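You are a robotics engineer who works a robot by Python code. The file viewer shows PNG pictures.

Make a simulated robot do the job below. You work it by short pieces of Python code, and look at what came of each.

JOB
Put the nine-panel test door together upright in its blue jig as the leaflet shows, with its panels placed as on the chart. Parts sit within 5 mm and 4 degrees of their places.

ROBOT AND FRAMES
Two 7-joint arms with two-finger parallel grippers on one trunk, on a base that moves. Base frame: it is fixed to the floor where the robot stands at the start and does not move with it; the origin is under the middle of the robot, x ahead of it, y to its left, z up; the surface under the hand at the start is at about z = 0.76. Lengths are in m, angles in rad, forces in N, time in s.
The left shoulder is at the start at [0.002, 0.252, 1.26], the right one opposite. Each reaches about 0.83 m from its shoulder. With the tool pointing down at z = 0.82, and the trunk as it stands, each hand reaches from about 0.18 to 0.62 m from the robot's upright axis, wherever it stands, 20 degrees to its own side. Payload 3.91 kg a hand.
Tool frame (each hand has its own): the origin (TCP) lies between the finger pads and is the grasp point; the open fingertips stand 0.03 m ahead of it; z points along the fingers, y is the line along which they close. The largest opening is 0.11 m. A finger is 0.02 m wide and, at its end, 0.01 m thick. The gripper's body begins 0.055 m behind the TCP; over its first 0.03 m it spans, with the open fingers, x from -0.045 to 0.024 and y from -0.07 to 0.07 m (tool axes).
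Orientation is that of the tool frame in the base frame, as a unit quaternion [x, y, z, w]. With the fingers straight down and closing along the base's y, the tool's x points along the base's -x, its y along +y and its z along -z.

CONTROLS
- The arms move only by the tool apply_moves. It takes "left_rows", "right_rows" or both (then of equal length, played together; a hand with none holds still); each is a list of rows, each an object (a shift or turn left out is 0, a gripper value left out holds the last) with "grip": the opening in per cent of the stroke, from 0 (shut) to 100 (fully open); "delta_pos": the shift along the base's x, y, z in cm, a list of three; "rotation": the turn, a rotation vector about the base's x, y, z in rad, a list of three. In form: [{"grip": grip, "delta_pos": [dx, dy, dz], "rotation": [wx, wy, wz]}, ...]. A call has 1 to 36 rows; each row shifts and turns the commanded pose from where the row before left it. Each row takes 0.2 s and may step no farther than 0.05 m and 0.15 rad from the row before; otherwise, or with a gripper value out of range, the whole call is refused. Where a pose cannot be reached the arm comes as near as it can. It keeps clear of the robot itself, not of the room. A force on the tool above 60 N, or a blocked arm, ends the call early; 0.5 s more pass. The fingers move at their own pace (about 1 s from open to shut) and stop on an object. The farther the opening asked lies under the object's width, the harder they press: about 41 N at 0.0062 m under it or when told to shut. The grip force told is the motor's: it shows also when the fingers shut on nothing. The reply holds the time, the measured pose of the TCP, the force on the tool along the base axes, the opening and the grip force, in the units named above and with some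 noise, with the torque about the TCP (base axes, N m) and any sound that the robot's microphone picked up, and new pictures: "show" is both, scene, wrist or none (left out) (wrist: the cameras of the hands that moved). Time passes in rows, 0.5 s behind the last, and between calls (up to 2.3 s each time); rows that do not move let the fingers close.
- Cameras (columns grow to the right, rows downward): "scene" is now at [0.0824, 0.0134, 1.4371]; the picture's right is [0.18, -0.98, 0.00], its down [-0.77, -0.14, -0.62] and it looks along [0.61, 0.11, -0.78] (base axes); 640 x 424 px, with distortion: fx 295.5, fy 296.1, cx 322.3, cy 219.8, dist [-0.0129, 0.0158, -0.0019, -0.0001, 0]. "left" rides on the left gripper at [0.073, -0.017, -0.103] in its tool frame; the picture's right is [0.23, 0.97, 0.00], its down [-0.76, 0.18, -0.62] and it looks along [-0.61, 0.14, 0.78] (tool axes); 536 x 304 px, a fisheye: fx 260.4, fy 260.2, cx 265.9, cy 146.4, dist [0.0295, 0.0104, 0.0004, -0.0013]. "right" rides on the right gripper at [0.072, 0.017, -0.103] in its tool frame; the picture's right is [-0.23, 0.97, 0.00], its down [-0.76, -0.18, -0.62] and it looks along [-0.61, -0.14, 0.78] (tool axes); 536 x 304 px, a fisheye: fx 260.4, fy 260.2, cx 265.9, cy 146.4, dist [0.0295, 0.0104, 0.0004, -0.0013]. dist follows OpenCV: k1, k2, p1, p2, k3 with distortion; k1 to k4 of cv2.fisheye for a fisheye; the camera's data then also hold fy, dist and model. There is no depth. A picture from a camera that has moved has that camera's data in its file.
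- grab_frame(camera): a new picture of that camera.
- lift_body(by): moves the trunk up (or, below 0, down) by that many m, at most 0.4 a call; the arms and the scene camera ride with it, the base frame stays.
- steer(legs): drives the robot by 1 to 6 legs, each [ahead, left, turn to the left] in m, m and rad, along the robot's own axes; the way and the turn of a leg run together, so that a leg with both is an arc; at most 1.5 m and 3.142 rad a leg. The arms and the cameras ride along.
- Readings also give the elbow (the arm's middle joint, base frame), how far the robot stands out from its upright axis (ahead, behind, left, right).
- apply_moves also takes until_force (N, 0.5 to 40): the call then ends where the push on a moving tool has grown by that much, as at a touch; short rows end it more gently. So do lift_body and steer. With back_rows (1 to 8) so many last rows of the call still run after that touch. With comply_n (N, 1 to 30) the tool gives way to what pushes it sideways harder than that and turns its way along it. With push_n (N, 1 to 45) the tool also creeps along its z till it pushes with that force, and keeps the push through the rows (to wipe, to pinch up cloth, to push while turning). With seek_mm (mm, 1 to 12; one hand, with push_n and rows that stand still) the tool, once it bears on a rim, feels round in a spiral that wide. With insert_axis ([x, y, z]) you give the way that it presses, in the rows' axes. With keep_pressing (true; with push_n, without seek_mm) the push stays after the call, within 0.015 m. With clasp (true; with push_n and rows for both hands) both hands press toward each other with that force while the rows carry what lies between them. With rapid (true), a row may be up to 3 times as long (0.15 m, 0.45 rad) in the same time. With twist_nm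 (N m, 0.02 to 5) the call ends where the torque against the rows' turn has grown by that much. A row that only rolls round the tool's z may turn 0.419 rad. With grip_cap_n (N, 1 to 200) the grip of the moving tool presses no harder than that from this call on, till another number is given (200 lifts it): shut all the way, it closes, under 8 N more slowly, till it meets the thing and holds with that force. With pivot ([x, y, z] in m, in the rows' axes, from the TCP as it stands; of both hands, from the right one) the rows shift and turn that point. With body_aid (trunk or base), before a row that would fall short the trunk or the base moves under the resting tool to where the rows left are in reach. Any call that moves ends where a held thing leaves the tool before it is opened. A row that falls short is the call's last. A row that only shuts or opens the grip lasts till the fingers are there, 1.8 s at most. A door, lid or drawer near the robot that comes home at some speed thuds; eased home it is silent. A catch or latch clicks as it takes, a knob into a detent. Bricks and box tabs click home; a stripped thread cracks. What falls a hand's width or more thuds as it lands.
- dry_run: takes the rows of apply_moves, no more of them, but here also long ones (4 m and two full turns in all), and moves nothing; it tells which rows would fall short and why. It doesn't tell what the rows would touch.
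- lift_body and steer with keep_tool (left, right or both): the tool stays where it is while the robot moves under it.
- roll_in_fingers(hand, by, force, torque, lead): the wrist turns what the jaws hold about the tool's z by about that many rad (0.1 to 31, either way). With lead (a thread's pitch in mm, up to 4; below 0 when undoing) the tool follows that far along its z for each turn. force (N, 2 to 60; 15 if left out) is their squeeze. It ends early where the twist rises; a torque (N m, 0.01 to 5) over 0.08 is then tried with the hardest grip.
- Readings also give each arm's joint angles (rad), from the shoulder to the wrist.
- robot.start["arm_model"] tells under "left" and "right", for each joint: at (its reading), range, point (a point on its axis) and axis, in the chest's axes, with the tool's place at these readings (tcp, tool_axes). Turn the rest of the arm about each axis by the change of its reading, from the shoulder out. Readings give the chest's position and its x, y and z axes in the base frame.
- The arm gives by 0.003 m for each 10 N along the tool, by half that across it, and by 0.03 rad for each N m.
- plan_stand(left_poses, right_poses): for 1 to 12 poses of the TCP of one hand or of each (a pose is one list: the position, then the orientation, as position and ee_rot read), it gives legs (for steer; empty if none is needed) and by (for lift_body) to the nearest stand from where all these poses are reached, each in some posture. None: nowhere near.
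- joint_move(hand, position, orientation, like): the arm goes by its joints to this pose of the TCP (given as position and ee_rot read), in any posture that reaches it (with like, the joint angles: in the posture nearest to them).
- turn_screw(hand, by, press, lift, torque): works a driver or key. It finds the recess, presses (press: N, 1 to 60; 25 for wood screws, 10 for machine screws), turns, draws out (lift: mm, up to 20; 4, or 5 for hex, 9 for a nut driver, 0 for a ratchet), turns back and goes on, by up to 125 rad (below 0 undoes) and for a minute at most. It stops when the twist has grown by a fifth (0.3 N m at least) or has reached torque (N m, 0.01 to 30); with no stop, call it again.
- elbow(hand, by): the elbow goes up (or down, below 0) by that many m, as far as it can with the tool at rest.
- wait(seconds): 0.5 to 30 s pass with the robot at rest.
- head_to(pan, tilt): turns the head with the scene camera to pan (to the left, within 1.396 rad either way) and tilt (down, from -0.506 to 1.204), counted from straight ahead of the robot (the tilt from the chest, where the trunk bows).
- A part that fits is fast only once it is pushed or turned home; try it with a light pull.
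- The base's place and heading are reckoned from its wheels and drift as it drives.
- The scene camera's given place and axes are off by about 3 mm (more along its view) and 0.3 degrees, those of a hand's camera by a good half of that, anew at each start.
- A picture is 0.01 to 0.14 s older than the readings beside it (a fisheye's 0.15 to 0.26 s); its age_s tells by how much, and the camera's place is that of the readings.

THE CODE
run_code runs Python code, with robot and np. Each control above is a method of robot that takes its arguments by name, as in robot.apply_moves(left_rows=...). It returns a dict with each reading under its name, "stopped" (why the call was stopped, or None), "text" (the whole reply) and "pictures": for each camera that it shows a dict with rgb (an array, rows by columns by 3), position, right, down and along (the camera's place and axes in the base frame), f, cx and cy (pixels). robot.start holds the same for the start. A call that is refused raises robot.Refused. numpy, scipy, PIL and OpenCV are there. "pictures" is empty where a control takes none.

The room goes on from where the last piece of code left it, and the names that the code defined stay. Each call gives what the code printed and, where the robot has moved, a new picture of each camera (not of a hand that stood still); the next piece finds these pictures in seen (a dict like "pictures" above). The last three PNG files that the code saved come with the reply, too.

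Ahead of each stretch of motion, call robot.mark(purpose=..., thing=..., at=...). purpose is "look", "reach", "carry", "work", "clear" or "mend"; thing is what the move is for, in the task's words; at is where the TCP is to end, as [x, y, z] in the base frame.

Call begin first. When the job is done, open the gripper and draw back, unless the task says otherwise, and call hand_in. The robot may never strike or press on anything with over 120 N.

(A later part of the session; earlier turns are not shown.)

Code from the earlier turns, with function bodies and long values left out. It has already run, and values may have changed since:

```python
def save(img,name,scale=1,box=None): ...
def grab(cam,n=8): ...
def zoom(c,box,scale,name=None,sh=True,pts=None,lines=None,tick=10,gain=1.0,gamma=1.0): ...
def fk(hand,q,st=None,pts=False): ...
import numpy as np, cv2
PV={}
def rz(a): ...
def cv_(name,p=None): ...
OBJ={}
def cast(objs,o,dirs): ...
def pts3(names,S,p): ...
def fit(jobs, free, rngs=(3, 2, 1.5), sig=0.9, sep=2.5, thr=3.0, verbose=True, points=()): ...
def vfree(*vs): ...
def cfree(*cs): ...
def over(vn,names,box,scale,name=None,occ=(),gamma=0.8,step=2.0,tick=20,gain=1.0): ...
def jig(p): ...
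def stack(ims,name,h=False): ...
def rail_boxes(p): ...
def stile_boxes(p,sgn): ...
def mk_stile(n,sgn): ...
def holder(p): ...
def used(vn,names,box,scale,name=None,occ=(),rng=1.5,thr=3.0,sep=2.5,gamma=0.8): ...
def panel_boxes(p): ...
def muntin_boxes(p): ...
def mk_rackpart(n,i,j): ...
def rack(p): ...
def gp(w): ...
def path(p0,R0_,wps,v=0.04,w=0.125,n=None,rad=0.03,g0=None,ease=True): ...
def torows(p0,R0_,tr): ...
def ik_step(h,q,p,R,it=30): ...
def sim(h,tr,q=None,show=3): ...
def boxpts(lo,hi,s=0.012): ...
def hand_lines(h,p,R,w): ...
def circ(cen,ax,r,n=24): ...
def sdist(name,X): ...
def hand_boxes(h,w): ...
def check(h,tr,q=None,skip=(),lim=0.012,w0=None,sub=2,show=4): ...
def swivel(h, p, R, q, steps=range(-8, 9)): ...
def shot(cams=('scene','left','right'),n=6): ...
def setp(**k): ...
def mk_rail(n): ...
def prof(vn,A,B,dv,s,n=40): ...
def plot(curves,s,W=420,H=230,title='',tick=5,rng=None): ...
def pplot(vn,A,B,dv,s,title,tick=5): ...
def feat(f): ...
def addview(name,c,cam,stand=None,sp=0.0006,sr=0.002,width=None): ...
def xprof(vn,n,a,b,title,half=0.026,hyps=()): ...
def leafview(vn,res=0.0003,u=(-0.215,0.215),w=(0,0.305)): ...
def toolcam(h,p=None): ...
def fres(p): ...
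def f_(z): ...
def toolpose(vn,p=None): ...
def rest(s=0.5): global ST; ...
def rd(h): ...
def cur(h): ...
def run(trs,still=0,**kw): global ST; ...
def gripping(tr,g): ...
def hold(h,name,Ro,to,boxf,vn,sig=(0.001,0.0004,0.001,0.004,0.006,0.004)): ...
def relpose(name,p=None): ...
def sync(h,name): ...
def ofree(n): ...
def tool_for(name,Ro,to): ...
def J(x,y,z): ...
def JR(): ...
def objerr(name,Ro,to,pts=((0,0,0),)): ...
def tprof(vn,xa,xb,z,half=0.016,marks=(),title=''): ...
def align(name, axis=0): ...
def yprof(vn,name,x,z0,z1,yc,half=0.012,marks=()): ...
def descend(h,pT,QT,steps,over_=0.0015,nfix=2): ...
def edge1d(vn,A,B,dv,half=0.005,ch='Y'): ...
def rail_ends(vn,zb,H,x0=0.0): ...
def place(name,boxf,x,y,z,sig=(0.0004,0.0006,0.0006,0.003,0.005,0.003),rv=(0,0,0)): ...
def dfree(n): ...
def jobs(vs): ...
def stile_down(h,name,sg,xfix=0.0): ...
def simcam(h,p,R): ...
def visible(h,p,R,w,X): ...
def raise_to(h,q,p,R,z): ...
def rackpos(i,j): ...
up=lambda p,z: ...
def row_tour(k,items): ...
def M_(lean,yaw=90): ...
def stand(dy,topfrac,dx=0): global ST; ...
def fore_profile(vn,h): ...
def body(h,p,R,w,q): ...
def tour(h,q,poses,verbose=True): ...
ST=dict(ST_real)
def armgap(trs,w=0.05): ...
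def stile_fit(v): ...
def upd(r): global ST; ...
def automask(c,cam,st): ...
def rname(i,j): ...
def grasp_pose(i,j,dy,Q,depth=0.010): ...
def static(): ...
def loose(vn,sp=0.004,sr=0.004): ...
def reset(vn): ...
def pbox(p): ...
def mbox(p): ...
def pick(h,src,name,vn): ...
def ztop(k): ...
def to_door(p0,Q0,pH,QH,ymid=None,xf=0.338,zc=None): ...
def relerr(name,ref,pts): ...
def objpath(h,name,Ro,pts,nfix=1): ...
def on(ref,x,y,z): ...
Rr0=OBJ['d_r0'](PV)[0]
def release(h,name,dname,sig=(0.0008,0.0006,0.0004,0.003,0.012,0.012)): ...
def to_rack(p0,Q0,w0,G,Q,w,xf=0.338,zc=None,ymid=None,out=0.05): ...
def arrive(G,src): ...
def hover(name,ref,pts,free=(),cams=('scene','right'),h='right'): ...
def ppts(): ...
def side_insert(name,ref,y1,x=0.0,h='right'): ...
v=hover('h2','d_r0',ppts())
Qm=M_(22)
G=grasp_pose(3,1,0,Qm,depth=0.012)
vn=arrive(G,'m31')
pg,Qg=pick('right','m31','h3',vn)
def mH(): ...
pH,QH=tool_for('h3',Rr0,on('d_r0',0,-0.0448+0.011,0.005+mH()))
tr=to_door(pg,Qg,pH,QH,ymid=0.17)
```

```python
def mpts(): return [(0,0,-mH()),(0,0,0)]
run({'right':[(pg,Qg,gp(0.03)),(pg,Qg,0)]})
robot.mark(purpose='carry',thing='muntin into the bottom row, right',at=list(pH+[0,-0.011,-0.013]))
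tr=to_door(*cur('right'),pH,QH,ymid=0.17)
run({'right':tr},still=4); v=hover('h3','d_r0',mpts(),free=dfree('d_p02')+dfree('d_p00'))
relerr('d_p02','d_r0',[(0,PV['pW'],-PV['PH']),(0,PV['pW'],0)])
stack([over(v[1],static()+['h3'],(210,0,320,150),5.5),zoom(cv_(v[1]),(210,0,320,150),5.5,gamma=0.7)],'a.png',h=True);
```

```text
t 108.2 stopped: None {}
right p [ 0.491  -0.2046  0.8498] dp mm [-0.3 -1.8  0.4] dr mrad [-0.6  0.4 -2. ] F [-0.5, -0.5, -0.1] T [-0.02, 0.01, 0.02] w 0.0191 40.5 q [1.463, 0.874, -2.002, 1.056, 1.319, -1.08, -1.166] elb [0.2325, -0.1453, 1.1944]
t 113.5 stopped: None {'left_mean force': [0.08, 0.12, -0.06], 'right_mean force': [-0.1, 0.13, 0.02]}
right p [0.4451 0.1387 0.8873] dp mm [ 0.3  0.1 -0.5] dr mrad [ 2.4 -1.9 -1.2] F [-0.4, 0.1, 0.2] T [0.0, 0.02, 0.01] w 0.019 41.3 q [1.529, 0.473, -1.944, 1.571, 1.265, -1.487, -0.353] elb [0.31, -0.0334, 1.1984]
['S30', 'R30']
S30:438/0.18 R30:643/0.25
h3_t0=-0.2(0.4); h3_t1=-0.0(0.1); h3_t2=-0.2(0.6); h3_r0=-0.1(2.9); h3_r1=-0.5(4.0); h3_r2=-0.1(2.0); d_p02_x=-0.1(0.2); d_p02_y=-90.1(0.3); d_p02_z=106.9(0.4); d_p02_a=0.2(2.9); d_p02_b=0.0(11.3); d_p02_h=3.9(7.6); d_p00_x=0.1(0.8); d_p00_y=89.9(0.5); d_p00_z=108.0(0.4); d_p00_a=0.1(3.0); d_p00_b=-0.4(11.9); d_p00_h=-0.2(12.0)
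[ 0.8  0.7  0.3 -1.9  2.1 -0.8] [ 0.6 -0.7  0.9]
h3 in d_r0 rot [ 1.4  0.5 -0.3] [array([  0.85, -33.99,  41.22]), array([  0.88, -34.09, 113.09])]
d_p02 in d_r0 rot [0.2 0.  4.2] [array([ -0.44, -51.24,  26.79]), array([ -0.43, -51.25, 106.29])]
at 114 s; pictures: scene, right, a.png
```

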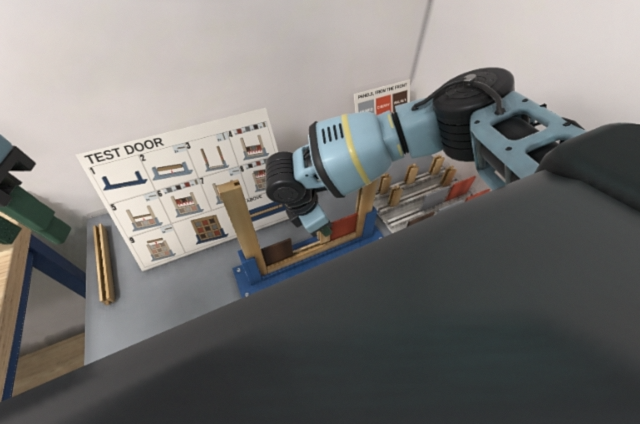

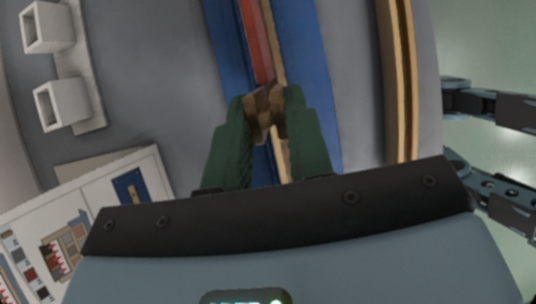

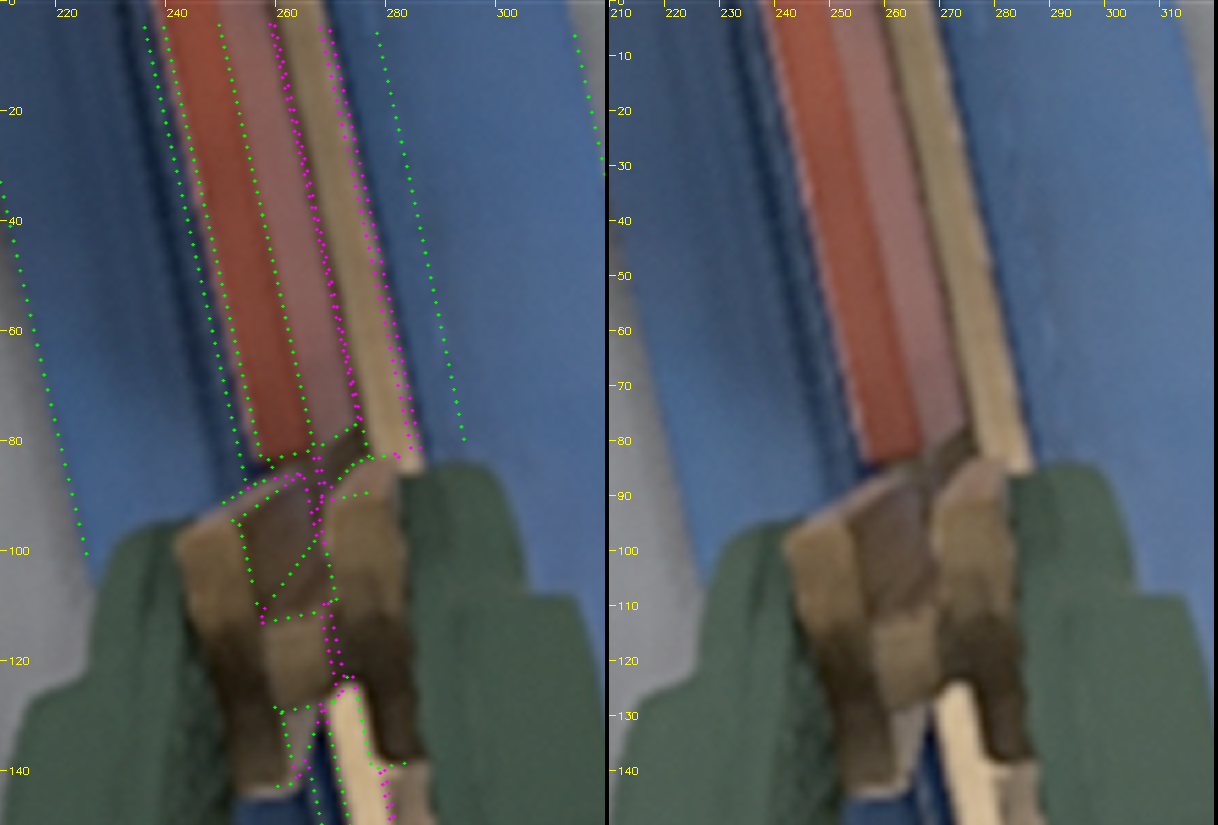

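```python
def mun_insert(name,ref,y1,x=0.0,h='right'):
    R,t,_=OBJ[name](PV); Rr,tr_,_=OBJ[ref](PV); y0=(Rr.T@(t-tr_))[1]; H=mH(); sg=np.sign(y1-y0)
    return objpath(h,name,Rr,[(on(ref,x,y0+sg*0.0004,H+0.0022),2.2),(on(ref,x,y0+sg*0.002,H-0.0035),2.2),(on(ref,x,y1,H-0.005),2.2),(on(ref,x,y1,H-0.012),1.4)])
tr=mun_insert('h3','d_r0',-0.0448,-0.0001)
r=run({'right':tr},until_force=4); print(len(tr)); rest(0.5); v=hover('h3','d_r0',mpts(),free=dfree('d_p02'))
relerr('d_p02','d_r0',[(0,PV['pW'],-PV['PH']),(0,PV['pW'],0)])
stack([over(v[1],static()+['h3'],(210,40,320,150),4.5),zoom(cv_(v[1]),(210,40,320,150),4.5,gamma=0.7)],'a.png',h=True);
```

```text
t 116.8 stopped: stopped in row 14 (right hand): the force on the tool changed by as much as was asked; the commanded pose now lies on the row's line, as far along as the tool got {'stopped in row 14 (right hand)': "the force on the tool changed by as much as was asked; the commanded pose now lies on the row's line, as far along as the tool got"}
right p [0.4438 0.1298 0.8749] dp mm [-0.8  2.5  4.2] dr mrad [ 2.9 -1.8 -1.1] F [0.5, 0.2, -0.8] T [0.02, 0.01, -0.01] w 0.019 41.2 q [1.508, 0.489, -1.951, 1.564, 1.243, -1.466, -0.363] elb [0.3058, -0.0374, 1.1929]
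15
['S31', 'R31']
S31:421/0.17 R31:642/0.23
h3_t0=-0.4(0.4); h3_t1=0.0(0.1); h3_t2=-0.2(0.6); h3_r0=-0.0(3.0); h3_r1=0.3(4.3); h3_r2=0.1(2.0); d_p02_x=-0.4(0.2); d_p02_y=-90.1(0.4); d_p02_z=106.8(0.4); d_p02_a=0.0(3.0); d_p02_b=-0.1(12.0); d_p02_h=-1.8(6.4)
[-0.2  0.8 -0.1 -1.9 -0.5 -1. ] [ 0.4 -1.4  1.1]
h3 in d_r0 rot [ 2.  -0.6 -1.1] [array([ -0.36, -43.51,  28.94]), array([ -0.41, -43.65, 100.81])]
d_p02 in d_r0 rot [ 0.  -0.1 -1.5] [array([ -0.5 , -51.24,  26.73]), array([ -0.5 , -51.24, 106.23])]
at 117 s; pictures: scene, right, a.png
```

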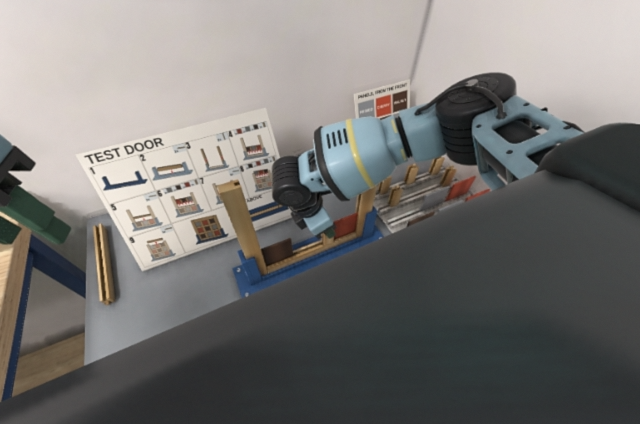

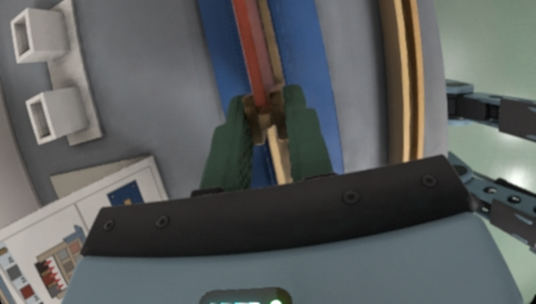

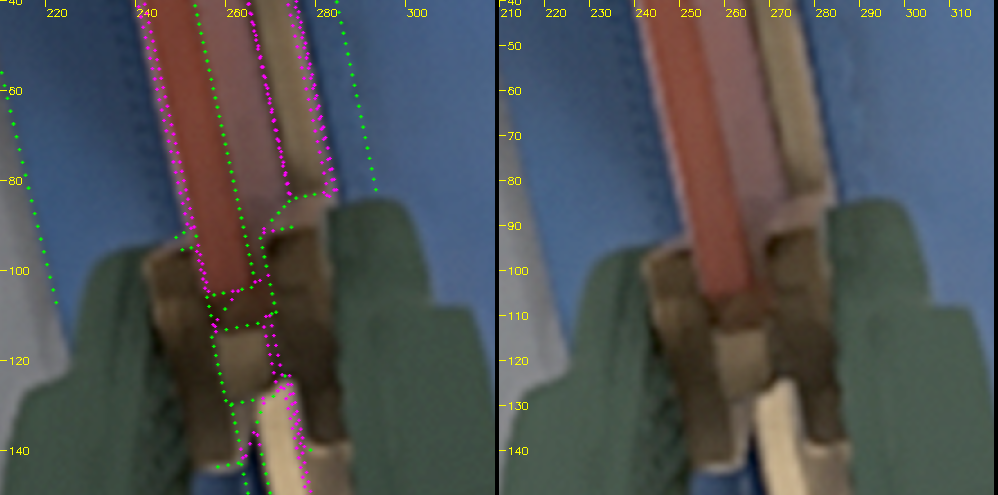

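```python
def go_rack(i,j,dy,lean,w,w0,thing,ymid=None,depth=None,Q=None,lim=0.015,**kw):
    global G,vn
    Q=Q or M_(lean); src=rname(i,j); G=grasp_pose(i,j,dy,Q,depth=depth or (0.010 if i<3 else 0.012))
    tr=to_rack(*cur('right'),w0,G,Q,w,ymid=ymid,**kw)
    check('right',tr,lim=0.025,w0=w0,show=0)
    return tr
release('right','h3','d_m01')
tr=go_rack(3,0,0,0,0.036,0.036,'',ymid=0.16)
```

```text
d_m01 [ -0.2 -43.7 101.4]
right 20 rows; near: {'fore-d_sR': '17@0', 'finger-d_p02': '15@2', 'finger-d_m01': '7@2', 'body-d_sR': '23@12', 'finger-m30': '8@18', 'finger-m40': '9@19'} maxerr 0.0000
at 117 s; pictures: none, as the robot has not moved
```

```python
robot.mark(purpose='reach',thing='muntin (bottom row, left)',at=list(G))
run({'right':tr},still=4); vn=arrive(G,'m30')
over(vn,static(),(100,0,450,200),2.2,'a.png')
pg,Qg=pick('right','m30','h4',vn)
pH,QH=tool_for('h4',Rr0,on('d_r0',0,0.0448-0.011,0.005+mH())); print(pH)
tr=to_door(pg,Qg,pH,QH,ymid=0.19)
out=check('right',tr,lim=0.03,w0=0.02,skip=('rack',),show=0)
```

```text
t 122.4 stopped: None {'left_mean force': [0.1, 0.21, 0.21], 'right_mean force': [-0.08, -0.04, 0.08]}
right p [ 0.4919 -0.1172  0.8501] dp mm [-0.4 -0.9 -1.8] dr mrad [-2.9 -5.6  2.6] F [-0.6, -0.2, 0.8] T [0.01, -0.02, -0.03] w 0.0364 0.1 q [1.428, 0.908, -1.874, 1.14, 1.634, -1.038, -1.318] elb [0.2258, -0.15, 1.1927]
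['R32']
R32:899/0.26
m30_dy=0.0(0.3); m30_b=-2.1(1.5)
[ 0.1  1.2  0.2 -2.2  0.5 -2. ] [-0.8 -0.2 -1.1]
top in tool mm [-0.5 -0.6  6.9]
[0.4453 0.1975 0.8891]
right 21 rows; near: {'held-room': '18@0', 'finger-m40': '18@0', 'body-d_sR': '29@8', 'held-d_p00': '5@18', 'finger-d_p00': '11@19', 'fore-d_sR': '20@20', 'held-d_r0': '5@20', 'held-jig': '29@20'} maxerr 0.0000
at 122 s; pictures: scene, right, a.png
```

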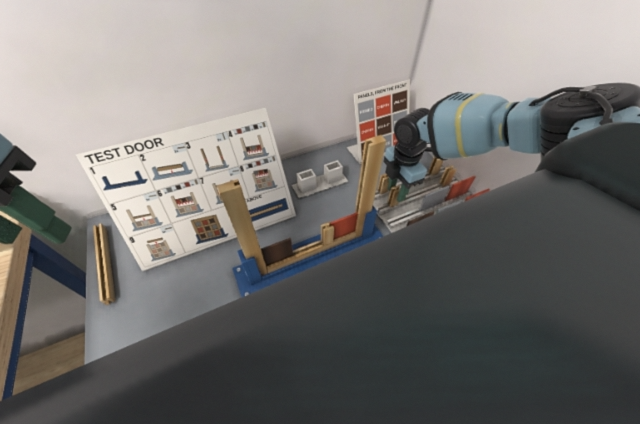

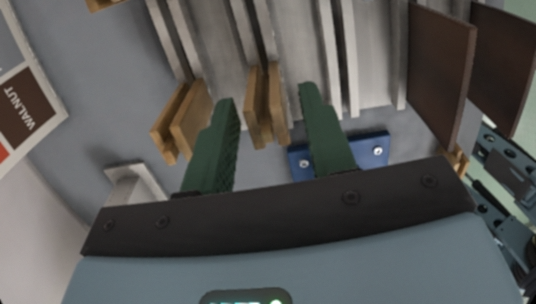

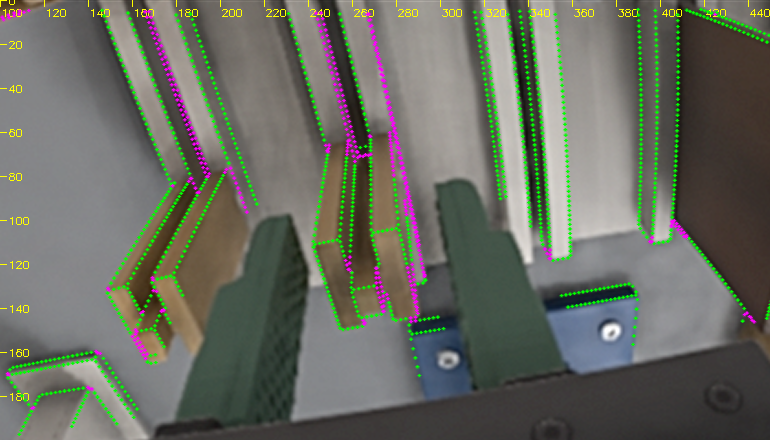

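```python
run({'right':[(pg,Qg,gp(0.03)),(pg,Qg,0)]})
robot.mark(purpose='carry',thing='muntin into the bottom row, left',at=list(pH+[0,0.011,-0.013]))
tr=to_door(*cur('right'),pH,QH,ymid=0.19)
run({'right':tr},still=4); v=hover('h4','d_r0',mpts(),free=dfree('d_m01')+dfree('d_p00'))
relerr('d_p00','d_r0',[(0,-PV['pW'],-PV['PH']),(0,-PV['pW'],0)])
stack([over(v[1],static()+['h4'],(210,0,320,190),4.5),zoom(cv_(v[1]),(210,0,320,190),4.5,gamma=0.7)],'a.png',h=True);
```

```text
t 123.4 stopped: None {}
right p [ 0.492  -0.116   0.8503] dp mm [-0.1  0.5 -0.5] dr mrad [ 2.3 -0.9 -2.2] F [-1.1, -0.1, -0.6] T [-0.01, 0.06, 0.01] w 0.0191 41.1 q [1.426, 0.906, -1.873, 1.133, 1.635, -1.04, -1.323] elb [0.224, -0.1494, 1.1958]
t 128.5 stopped: None {'left_mean force': [0.2, 0.41, -0.1], 'right_mean force': [0.16, 0.2, -0.19]}
right p [0.4463 0.1983 0.8894] dp mm [1.  0.8 0.3] dr mrad [ 3.7 -0.  -5.6] F [-0.2, -0.7, -0.6] T [0.03, -0.02, -0.01] w 0.0191 40.8 q [1.501, 0.531, -1.852, 1.613, 1.379, -1.206, -0.41] elb [0.3025, -0.051, 1.1942]
['S33', 'R33']
S33:457/0.18 R33:498/0.29
h4_t0=0.2(0.4); h4_t1=-0.1(0.1); h4_t2=-0.3(0.5); h4_r0=1.5(2.6); h4_r1=1.4(4.2); h4_r2=-0.2(2.0); d_m01_x=-0.1(0.6); d_m01_y=-43.6(0.6); d_m01_z=101.4(0.4); d_m01_a=0.1(3.0); d_m01_b=-0.5(11.9); d_m01_h=-1.7(12.0); d_p00_x=0.6(0.4); d_p00_y=89.8(0.5); d_p00_z=107.9(0.4); d_p00_a=0.0(3.0); d_p00_b=0.0(12.0); d_p00_h=4.4(10.7)
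[-0.6  0.7  0.9 -1.9 -2.1  0.6] [ 0.2 -1.   1. ]
h4 in d_r0 rot [ 1.9 -0.7 -4.7] [array([ 1.39, 33.48, 42.25]), array([  1.34,  33.35, 114.12])]
d_p00 in d_r0 rot [ 0.  -0.   4.6] [array([ 0.54, 50.95, 27.85]), array([  0.54,  50.95, 107.35])]
at 129 s; pictures: scene, right, a.png
```

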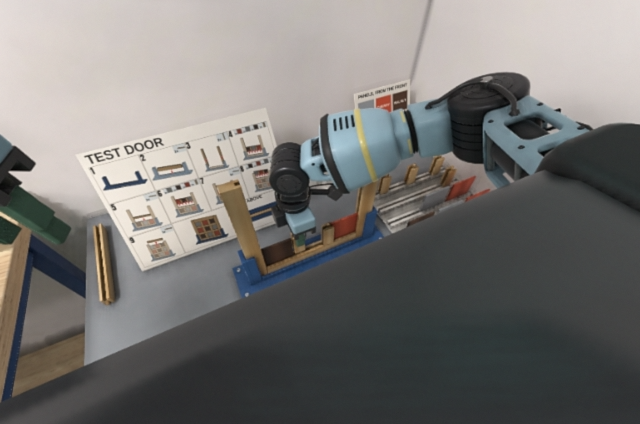

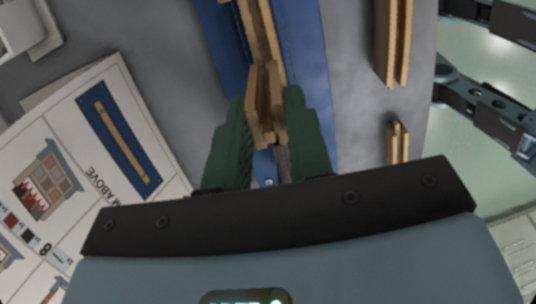

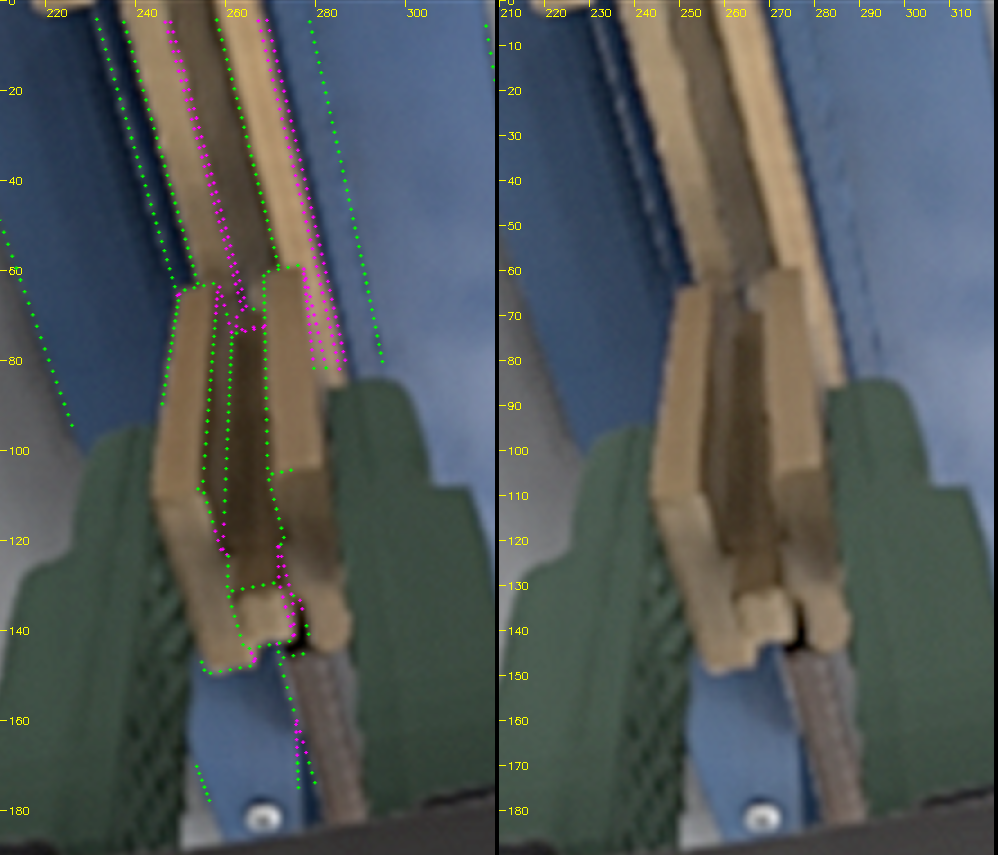

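```python
tr=mun_insert('h4','d_r0',0.0456,0.0003)
check('right',tr,lim=0.03,skip=('d_r0','jig','d_p00'),show=0)
r=run({'right':tr},until_force=4); print(len(tr)); rest(0.5); v=hover('h4','d_r0',mpts(),free=dfree('d_p00'))
relerr('d_p00','d_r0',[(0,-PV['pW'],-PV['PH']),(0,-PV['pW'],0)])
stack([over(v[1],static()+['h4'],(225,50,315,190),4),zoom(cv_(v[1]),(225,50,315,190),4,gamma=0.7)],'a.png',h=True);
```

```text
right 16 rows; near: {'fore-d_sR': '19@4', 'wrist-d_sL': '26@10'} maxerr 0.0000
t 132.0 stopped: stopped in row 15 (right hand): the force on the tool changed by as much as was asked; the commanded pose now lies on the row's line, as far along as the tool got {'stopped in row 15 (right hand)': "the force on the tool changed by as much as was asked; the commanded pose now lies on the row's line, as far along as the tool got"}
right p [0.4449 0.209  0.877 ] dp mm [-0.7 -0.6  5.2] dr mrad [ 0.9 -0.   3.1] F [-0.1, 0.9, 0.3] T [-0.04, -0.04, 0.0] w 0.0191 40.7 q [1.473, 0.494, -1.854, 1.578, 1.363, -1.194, -0.408] elb [0.3054, -0.037, 1.1854]
16
['S34', 'R34']
S34:446/0.18 R34:460/0.29
h4_t0=0.3(0.4); h4_t1=-0.1(0.1); h4_t2=-0.2(0.5); h4_r0=1.6(2.5); h4_r1=1.1(4.4); h4_r2=-0.2(2.0); d_p00_x=0.4(0.4); d_p00_y=89.9(0.6); d_p00_z=108.0(0.4); d_p00_a=-0.0(3.0); d_p00_b=-0.0(12.0); d_p00_h=1.5(10.8)
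[ 0.4  0.4  0.1 -1.  -0.9  0.4] [ 0.9  0.4 -0.2]
h4 in d_r0 rot [ 1.2 -0.7  2.8] [array([ 0.61, 45.51, 28.64]), array([  0.56,  45.42, 100.51])]
d_p00 in d_r0 rot [-0.  -0.   1.8] [array([ 0.21, 51.06, 27.88]), array([  0.21,  51.06, 107.38])]
at 133 s; pictures: scene, right, a.png
```

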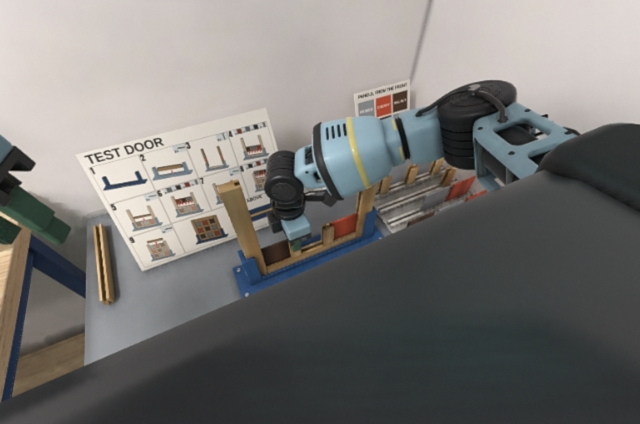

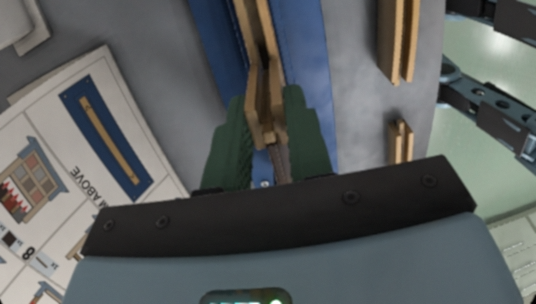

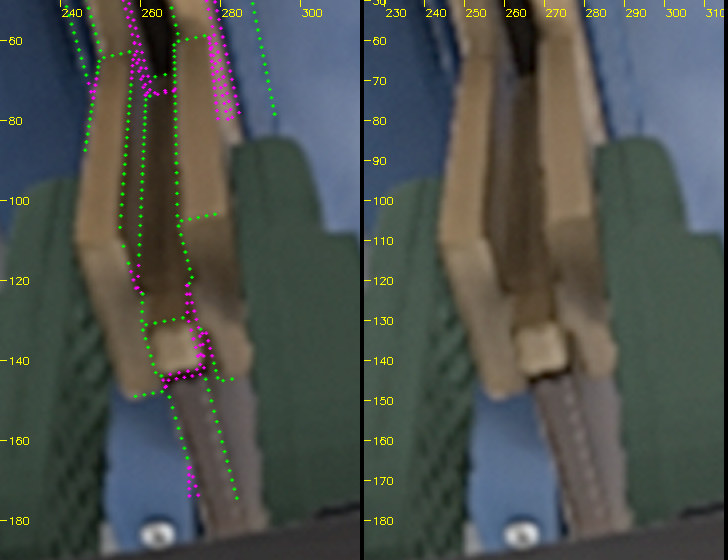

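```python
c=grab('scene',2); save(c['rgb'],'s.png',2)
c2=grab('right',4); save(c2['rgb'],'r.png',2)
print({k:round(PV[k]*1000,2) for k in ['PH','pW','pT','MH','mW','mT','mg','mgd','mtl','mtt','mtw','rL','rT','rH','rg','rgd','rtl','rtt','sW','sT','sg','sgd','sL','rD_dH','rB_dH','rC_dH','jpt','jH']})
print(cur('right')[0],rd('right')[0],ST['right_joint angles'],ST['right_elbow'],ST['right_gripper_width'])
relerr('h4','d_r0',mpts())
for n in ['d_p00','d_p02','d_m01']: relerr(n,'d_r0',[(0,0,0)])
print(ztop(0))
```

```text
{'PH': 79.5, 'pW': np.float64(38.85), 'pT': np.float64(2.56), 'MH': 64.0, 'mW': np.float64(12.65), 'mT': np.float64(9.77), 'mg': np.float64(3.61), 'mgd': np.float64(9.04), 'mtl': np.float64(7.87), 'mtt': np.float64(2.82), 'mtw': np.float64(4.0), 'rL': 122.0, 'rT': np.float64(10.02), 'rH': 35.7, 'rg': np.float64(3.87), 'rgd': 8.0, 'rtl': np.float64(8.32), 'rtt': np.float64(3.2), 'sW': 18.0, 'sT': 10.0, 'sg': np.float64(3.52), 'sgd': np.float64(9.03), 'sL': 316.0, 'rD_dH': -11.5, 'rB_dH': -11.5, 'rC_dH': 0, 'jpt': np.float64(8.35), 'jH': np.float64(110.07)}
[0.4458 0.2094 0.8768] [0.4449 0.209  0.877 ] [1.473, 0.494, -1.854, 1.576, 1.363, -1.194, -0.408] [0.3054, -0.037, 1.1854] 0.0191
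h4 in d_r0 rot [ 1.2 -0.7  2.8] [array([ 0.61, 45.51, 28.64]), array([  0.56,  45.42, 100.51])]
d_p00 in d_r0 rot [-0.  -0.   1.8] [array([  0.14,  89.91, 107.38])]
d_p02 in d_r0 rot [ 0.  -0.1 -1.5] [array([ -0.56, -90.09, 106.23])]
d_m01 in d_r0 rot [ 0.1 -0.5 -1.4] [array([ -0.32, -43.54, 100.8 ])]
0.03628298216159731
at 133 s; pictures: s.png, r.png
```

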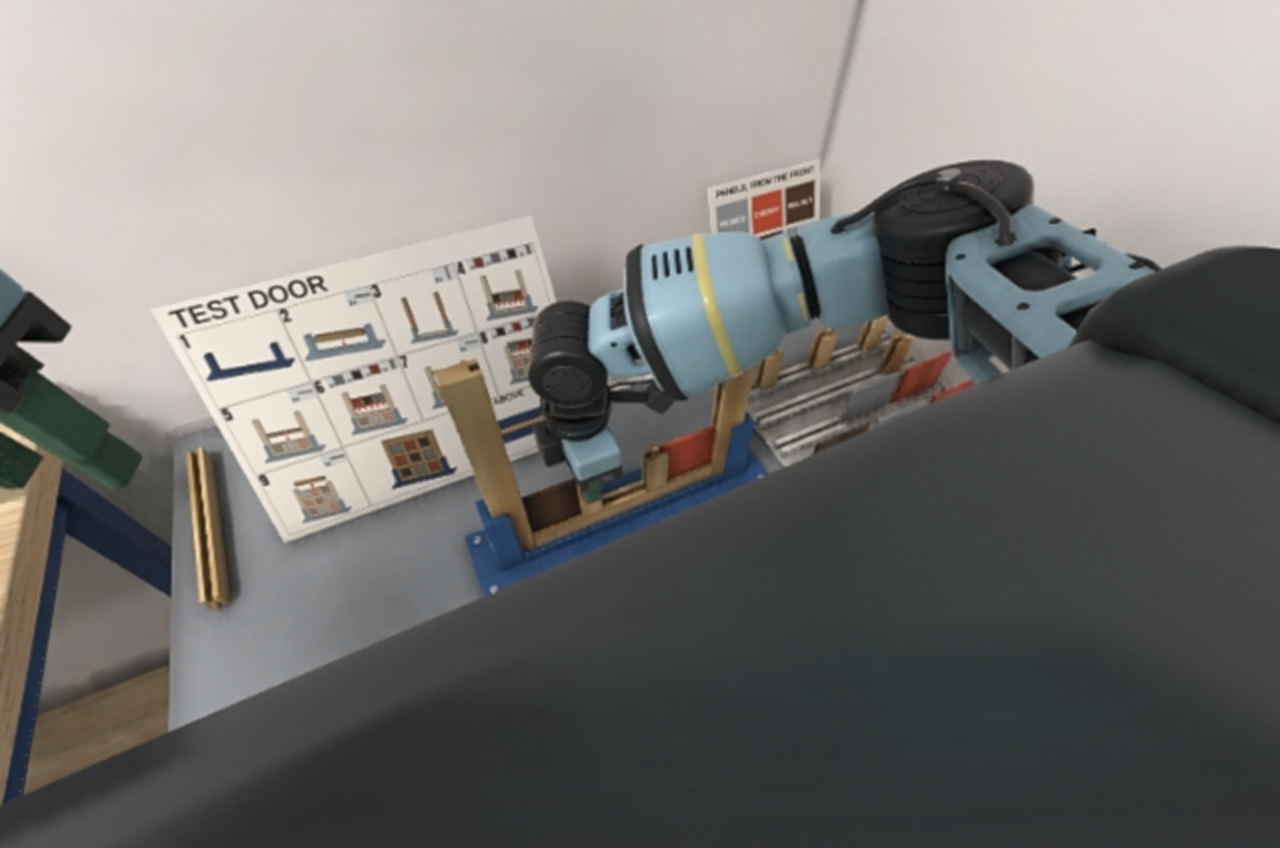

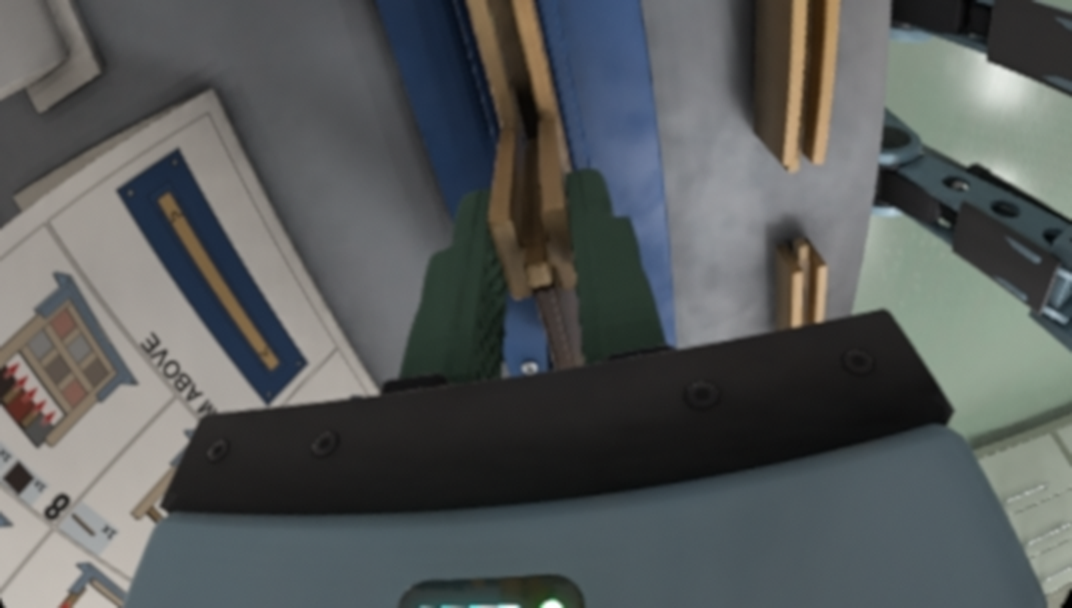

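```python
release('right','h4','d_m00')
for i in (0,1,2):
    print(i, np.round(rackpos(i,1),3))
    tr=go_rack(i,1,0.015,8,0.022,0.036,'')
    q=sim('right',tr,show=0)[-1][0]; print(np.round(q,2), np.round(fk('right',q,pts=True)[2][3],3))
```

```text
d_m00 [  0.8  45.4 101.1]
0 [ 0.326 -0.209  0.846]
right 20 rows; near: {'fore-d_sR': '23@0', 'finger-d_p00': '15@2', 'finger-d_m00': '7@2', 'finger-p01': '8@18', 'finger-p11': '24@19'} maxerr 0.0000
[ 1.54  1.39 -2.08  1.72  1.27 -0.98 -1.08] [ 0.092 -0.23   1.233]
1 [ 0.381 -0.21   0.846]
right 20 rows; near: {'fore-d_sR': '23@0', 'finger-d_p00': '15@2', 'finger-d_m00': '8@2', 'finger-p11': '8@18', 'finger-p01': '23@19', 'finger-p21': '23@19'} maxerr 0.0000
[ 1.52  1.24 -2.03  1.53  1.38 -0.99 -1.16] [ 0.136 -0.214  1.225]
2 [ 0.436 -0.211  0.846]
right 21 rows; near: {'fore-d_sR': '23@0', 'finger-d_p00': '15@2', 'finger-d_m00': '7@2', 'finger-p21': '8@19', 'finger-p11': '23@20'} maxerr 0.0000
[ 1.49  1.09 -1.98  1.29  1.49 -1.01 -1.27] [ 0.18  -0.19   1.214]
at 133 s; pictures: none, as the robot has not moved
```

```python
tr=go_rack(0,1,0.015,8,0.022,0.036,'')
robot.mark(purpose='reach',thing='primed panel',at=[float(a) for a in G])
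run({'right':tr},still=4)
vn=arrive(G,'p01')
over(vn,['p01','p00','p11','rack'],(150,0,400,220),4,'a.png')
```

```text
right 20 rows; near: {'fore-d_sR': '23@0', 'finger-d_p00': '15@2', 'finger-d_m00': '7@2', 'finger-p01': '8@18', 'finger-p11': '24@19'} maxerr 0.0000
t 137.7 stopped: None {'left_mean force': [0.05, -0.24, 0.16], 'right_mean force': [0.08, 0.02, -0.25]}
right p [ 0.3257 -0.1899  0.8549] dp mm [-0.8  1.  -0.9] dr mrad [-1.9 -0.9 -4.4] F [-0.2, -0.4, -0.5] T [0.02, 0.03, -0.05] w 0.0225 0.1 q [1.541, 1.391, -2.082, 1.726, 1.262, -0.986, -1.07] elb [0.0918, -0.2292, 1.2303]
['R35']
R35:918/0.24
p01_dy=1.3(0.6); p01_b=5.4(1.7)
[ 0.9  0.5 -0.6 -0.8  1.1 -0.8] [-0.7  0.7  0.8]
at 138 s; pictures: scene, right, a.png
```

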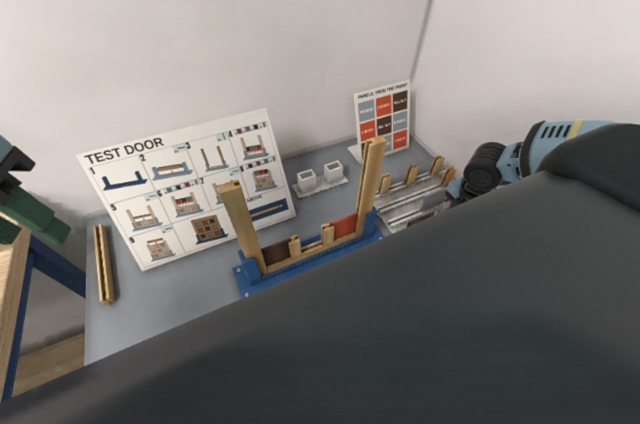

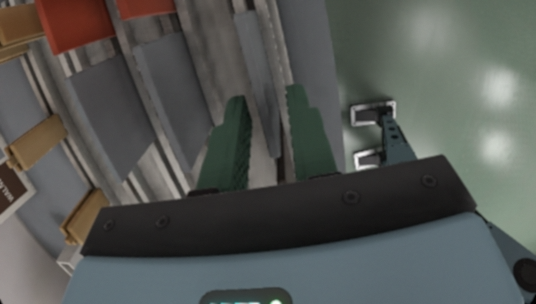

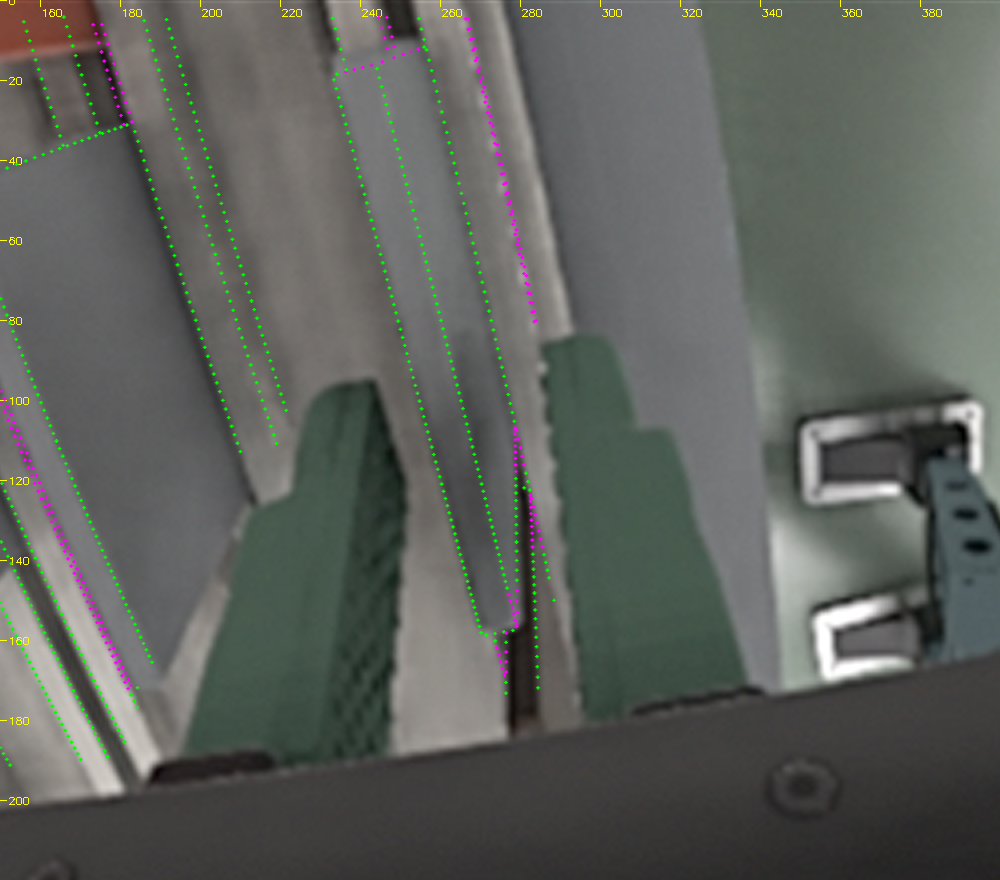

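```python
pg,Qg=pick('right','p01','h5',vn)
pH,QH=tool_for('h5',Rr0,on('d_r0',0,0.0009,0.077+PV['PH']))
print(np.round(pH,4))
tr=to_door(pg,Qg,pH,QH,ymid=0.15,zc=1.02)
_=check('right',tr,lim=0.025,w0=0.005,show=4)
q=_[-1][0]
pE,QE=tool_for('h5',Rr0,on('d_r0',0,0.0009,-0.008+PV['PH']))
_=check('right',path(pH,QH,[(pE,QE)]),q=q,lim=0.025,w0=0.02,show=4)
```

```text
top in tool mm [16.3 -1.1 13.1]
[0.4452 0.1831 0.9725]
3 tcp [ 0.327 -0.182  0.964] q [ 1.74  1.54 -1.95  1.91  1.32 -1.31 -1.13] elb [ 0.048 -0.24   1.251] err 0.0000
7 tcp [ 0.329 -0.053  1.011] q [ 1.8   1.37 -1.89  2.18  1.36 -1.48 -0.72] elb [ 0.104 -0.228  1.261] err 0.0000
11 tcp [0.335 0.094 1.018] q [ 1.77  0.95 -1.85  2.23  1.43 -1.51 -0.26] elb [ 0.225 -0.16   1.269] err 0.0000
15 tcp [0.424 0.177 1.025] q [ 1.75  0.61 -1.79  1.84  1.52 -1.52 -0.32] elb [ 0.297 -0.072  1.271] err 0.0000
18 tcp [0.445 0.183 0.972] q [ 1.66  0.54 -1.83  1.71  1.45 -1.43 -0.37] elb [ 0.307 -0.053  1.244] err 0.0000
right 19 rows; near: {'held-room': '12@0', 'held-rack': '0@0', 'held-p00': '16@0', 'held-d_p00': '12@18', 'held-d_p02': '15@18', 'held-d_m01': '4@18', 'held-d_m00': '5@18'} maxerr 0.0000
3 tcp [0.445 0.183 0.896] q [ 1.53  0.5  -1.89  1.61  1.35 -1.32 -0.37] elb [ 0.308 -0.039  1.203] err 0.0000
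4 tcp [0.445 0.183 0.887] q [ 1.52  0.49 -1.89  1.59  1.34 -1.31 -0.38] elb [ 0.308 -0.037  1.199] err 0.0000
right 5 rows; near: {'held-d_p00': '11@0', 'held-d_p02': '13@0', 'held-d_m01': '1@1', 'held-d_m00': '0@1', 'held-d_r0': '-0@4', 'finger-d_m00': '7@4', 'held-jig': '17@4', 'finger-d_p00': '24@4'} maxerr 0.0000
at 138 s; pictures: none, as the robot has not moved
```

```python
r=run({'right':[(pg,Qg,gp(0.016)),(pg,Qg,0)]})
assert 0.003<ST['right_gripper_width']<0.007
robot.mark(purpose='carry',thing='primed panel',at=[float(a) for a in pE])
run({'right':to_door(*cur('right'),pH,QH,ymid=0.15,zc=1.02)},still=4)
v=hover('h5','d_r0',ppts(),free=['d_m00_y','d_m00_x','d_m01_y','d_m01_x'])
for n in ['d_m00','d_m01']: relerr(n,'d_r0',[(0,0,0)])
a=over(v[1],['h5','d_m00','d_m01','d_r0','d_p02','d_p00'],(170,0,370,200),4)
b=over(v[0],['h5','d_m00','d_m01','d_r0','d_p02','d_p00'],(250,180,380,290),6)
stack([a,b],'a.png',h=True)
```

```text
t 138.6 stopped: None {}
right p [ 0.3265 -0.1907  0.857 ] dp mm [-0.4 -0.5  0.4] dr mrad [-0.3 -2.  -2.8] F [-0.1, -0.5, 0.3] T [0.0, 0.0, 0.02] w 0.0048 41.0 q [1.539, 1.389, -2.082, 1.721, 1.265, -0.986, -1.073] elb [0.092, -0.2307, 1.2347]
t 143.3 stopped: None {'left_mean force': [0.08, 0.26, 0.28], 'right_mean force': [-0.09, 0.17, -0.33]}
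right p [0.4443 0.1838 0.9696] dp mm [-0.9  0.7 -2.9] dr mrad [-0.3 -0.9 -4.1] F [0.2, 0.6, 0.8] T [0.0, 0.01, 0.03] w 0.0047 41.1 q [1.641, 0.545, -1.81, 1.707, 1.438, -1.447, -0.365] elb [0.3068, -0.0529, 1.2399]
['S36', 'R36']
S36:513/0.17 R36:465/0.23
h5_t0=0.3(0.7); h5_t1=-0.1(0.1); h5_t2=-0.5(0.6); h5_r0=-4.0(2.3); h5_r1=1.6(4.9); h5_r2=-1.0(1.9); d_m00_y=45.3(0.6); d_m00_x=1.1(0.5); d_m01_y=-43.5(0.5); d_m01_x=0.1(0.3)
[ 0.2  0.5 -0.6 -1.7 -0.   0.2] [ 1.6 -0.6  1.1]
h5 in d_r0 rot [-2.2  4.1 -2.7] [array([  0.33, -38.32, 111.59]), array([  0.54,  39.38, 111.42]), array([  0.76,   0.71, 191.  ])]
d_m00 in d_r0 rot [-0.  -0.   2.8] [array([  0.84,  45.37, 100.51])]
d_m01 in d_r0 rot [ 0.1 -0.5 -1.4] [array([ -0.1 , -43.49, 100.8 ])]
at 143 s; pictures: scene, right, a.png
```

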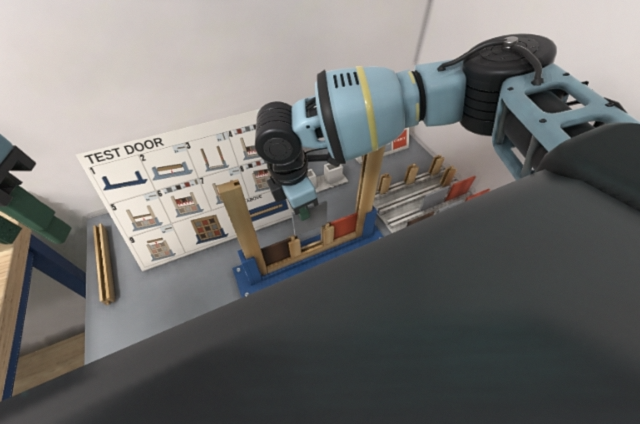

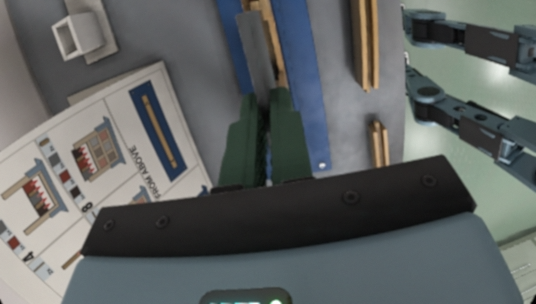

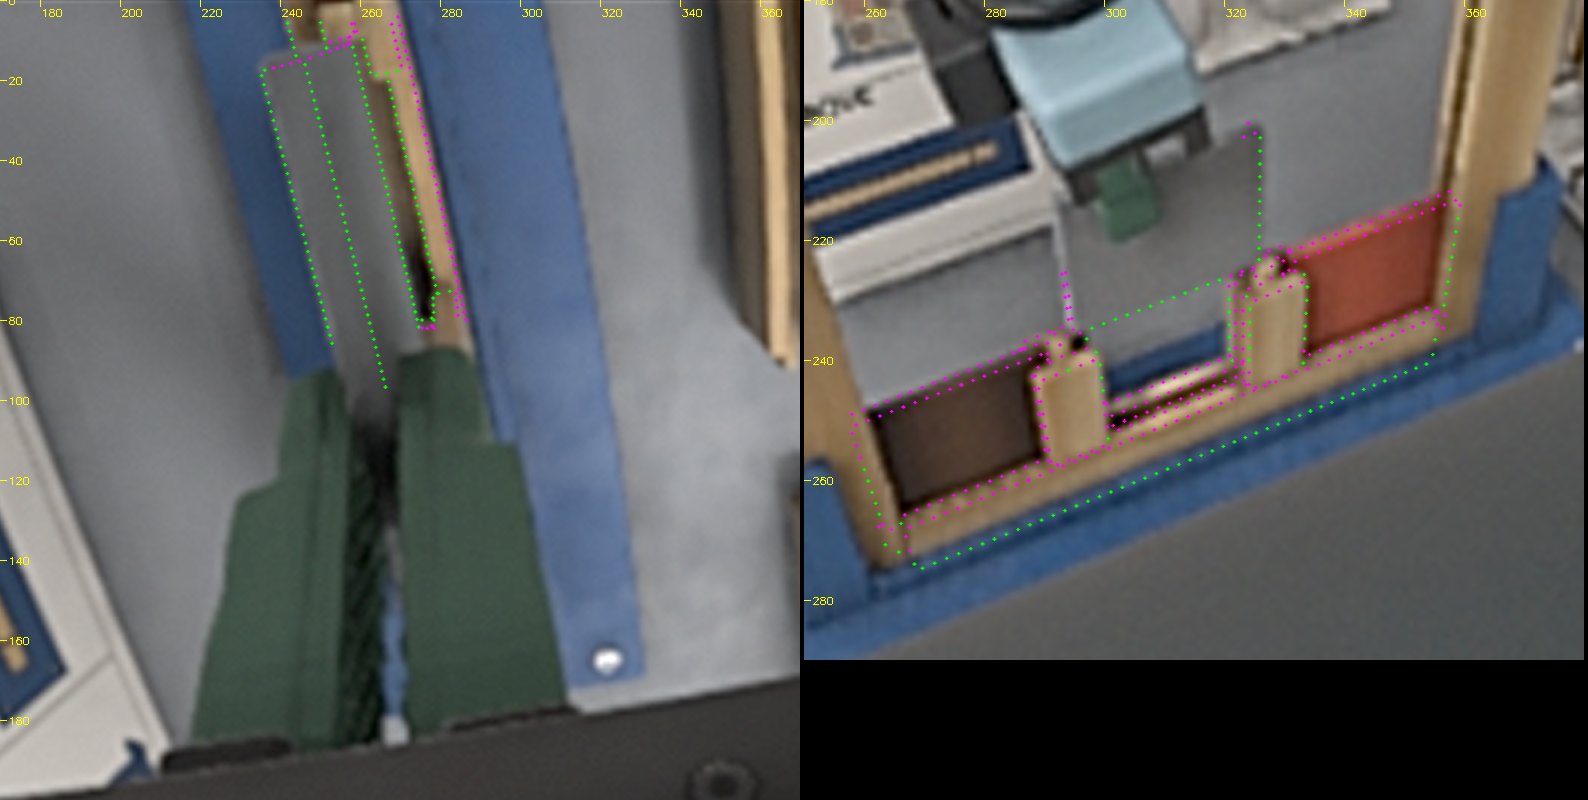

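```python
def mid_insert(name,ref,y,xtop=0.0,x=0.0,h='right'):
    R,t,_=OBJ[name](PV); Rr,tr_,_=OBJ[ref](PV); H=PV['PH']
    Ro=Rr if (Rr.T@R)[0,0]>0 else Rr@rz(np.pi)
    return objpath(h,name,Ro,[(on(ref,xtop,y,H+0.072),2.5),(on(ref,xtop,y,H+0.060),3.0),(on(ref,x,y,H+0.003),5.0),(on(ref,x,y,H-0.005),2.7),(on(ref,x,y,H-0.0125),1.5)])
tr=mid_insert('h5','d_r0',0.0008,0.0003,0.0001); print(len(tr))
run({'right':tr},until_force=4)
rest(0.5)
v=hover('h5','d_r0',ppts())
a=over(v[1],['h5','d_m00','d_m01','d_r0','d_p02','d_p00'],(170,0,370,200),4)
b=over(v[0],['h5','d_m00','d_m01','d_r0','d_p02','d_p00'],(250,180,380,290),6)
stack([a,b],'a.png',h=True)
```

```text
26
t 149.0 stopped: stopped in row 26 (right hand): the force on the tool changed by as much as was asked; the commanded pose now lies on the row's line, as far along as the tool got {'stopped in row 26 (right hand)': "the force on the tool changed by as much as was asked; the commanded pose now lies on the row's line, as far along as the tool got"}
right p [0.4442 0.1837 0.8868] dp mm [-0.9  0.4  4.4] dr mrad [-2.   3.3 -2.3] F [0.7, 0.4, 0.0] T [0.02, -0.02, 0.0] w 0.0047 40.7 q [1.503, 0.494, -1.874, 1.595, 1.328, -1.319, -0.374] elb [0.3064, -0.0359, 1.1972]
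['S37', 'R37']
S37:450/0.18 R37:447/0.26
h5_t0=-0.0(0.7); h5_t1=0.0(0.2); h5_t2=0.1(0.7); h5_r0=-0.2(3.0); h5_r1=-0.1(5.0); h5_r2=0.2(2.0)
[ 0.4  0.2  0.6 -1.6 -1.   2.4] [0.7 0.6 1. ]
h5 in d_r0 rot [-1.8 -0.2 -4.6] [array([ -0.7 , -37.58,  28.  ]), array([-0.34, 40.11, 27.86]), array([ -0.54,   1.41, 107.43])]
at 149 s; pictures: scene, right, a.png
```

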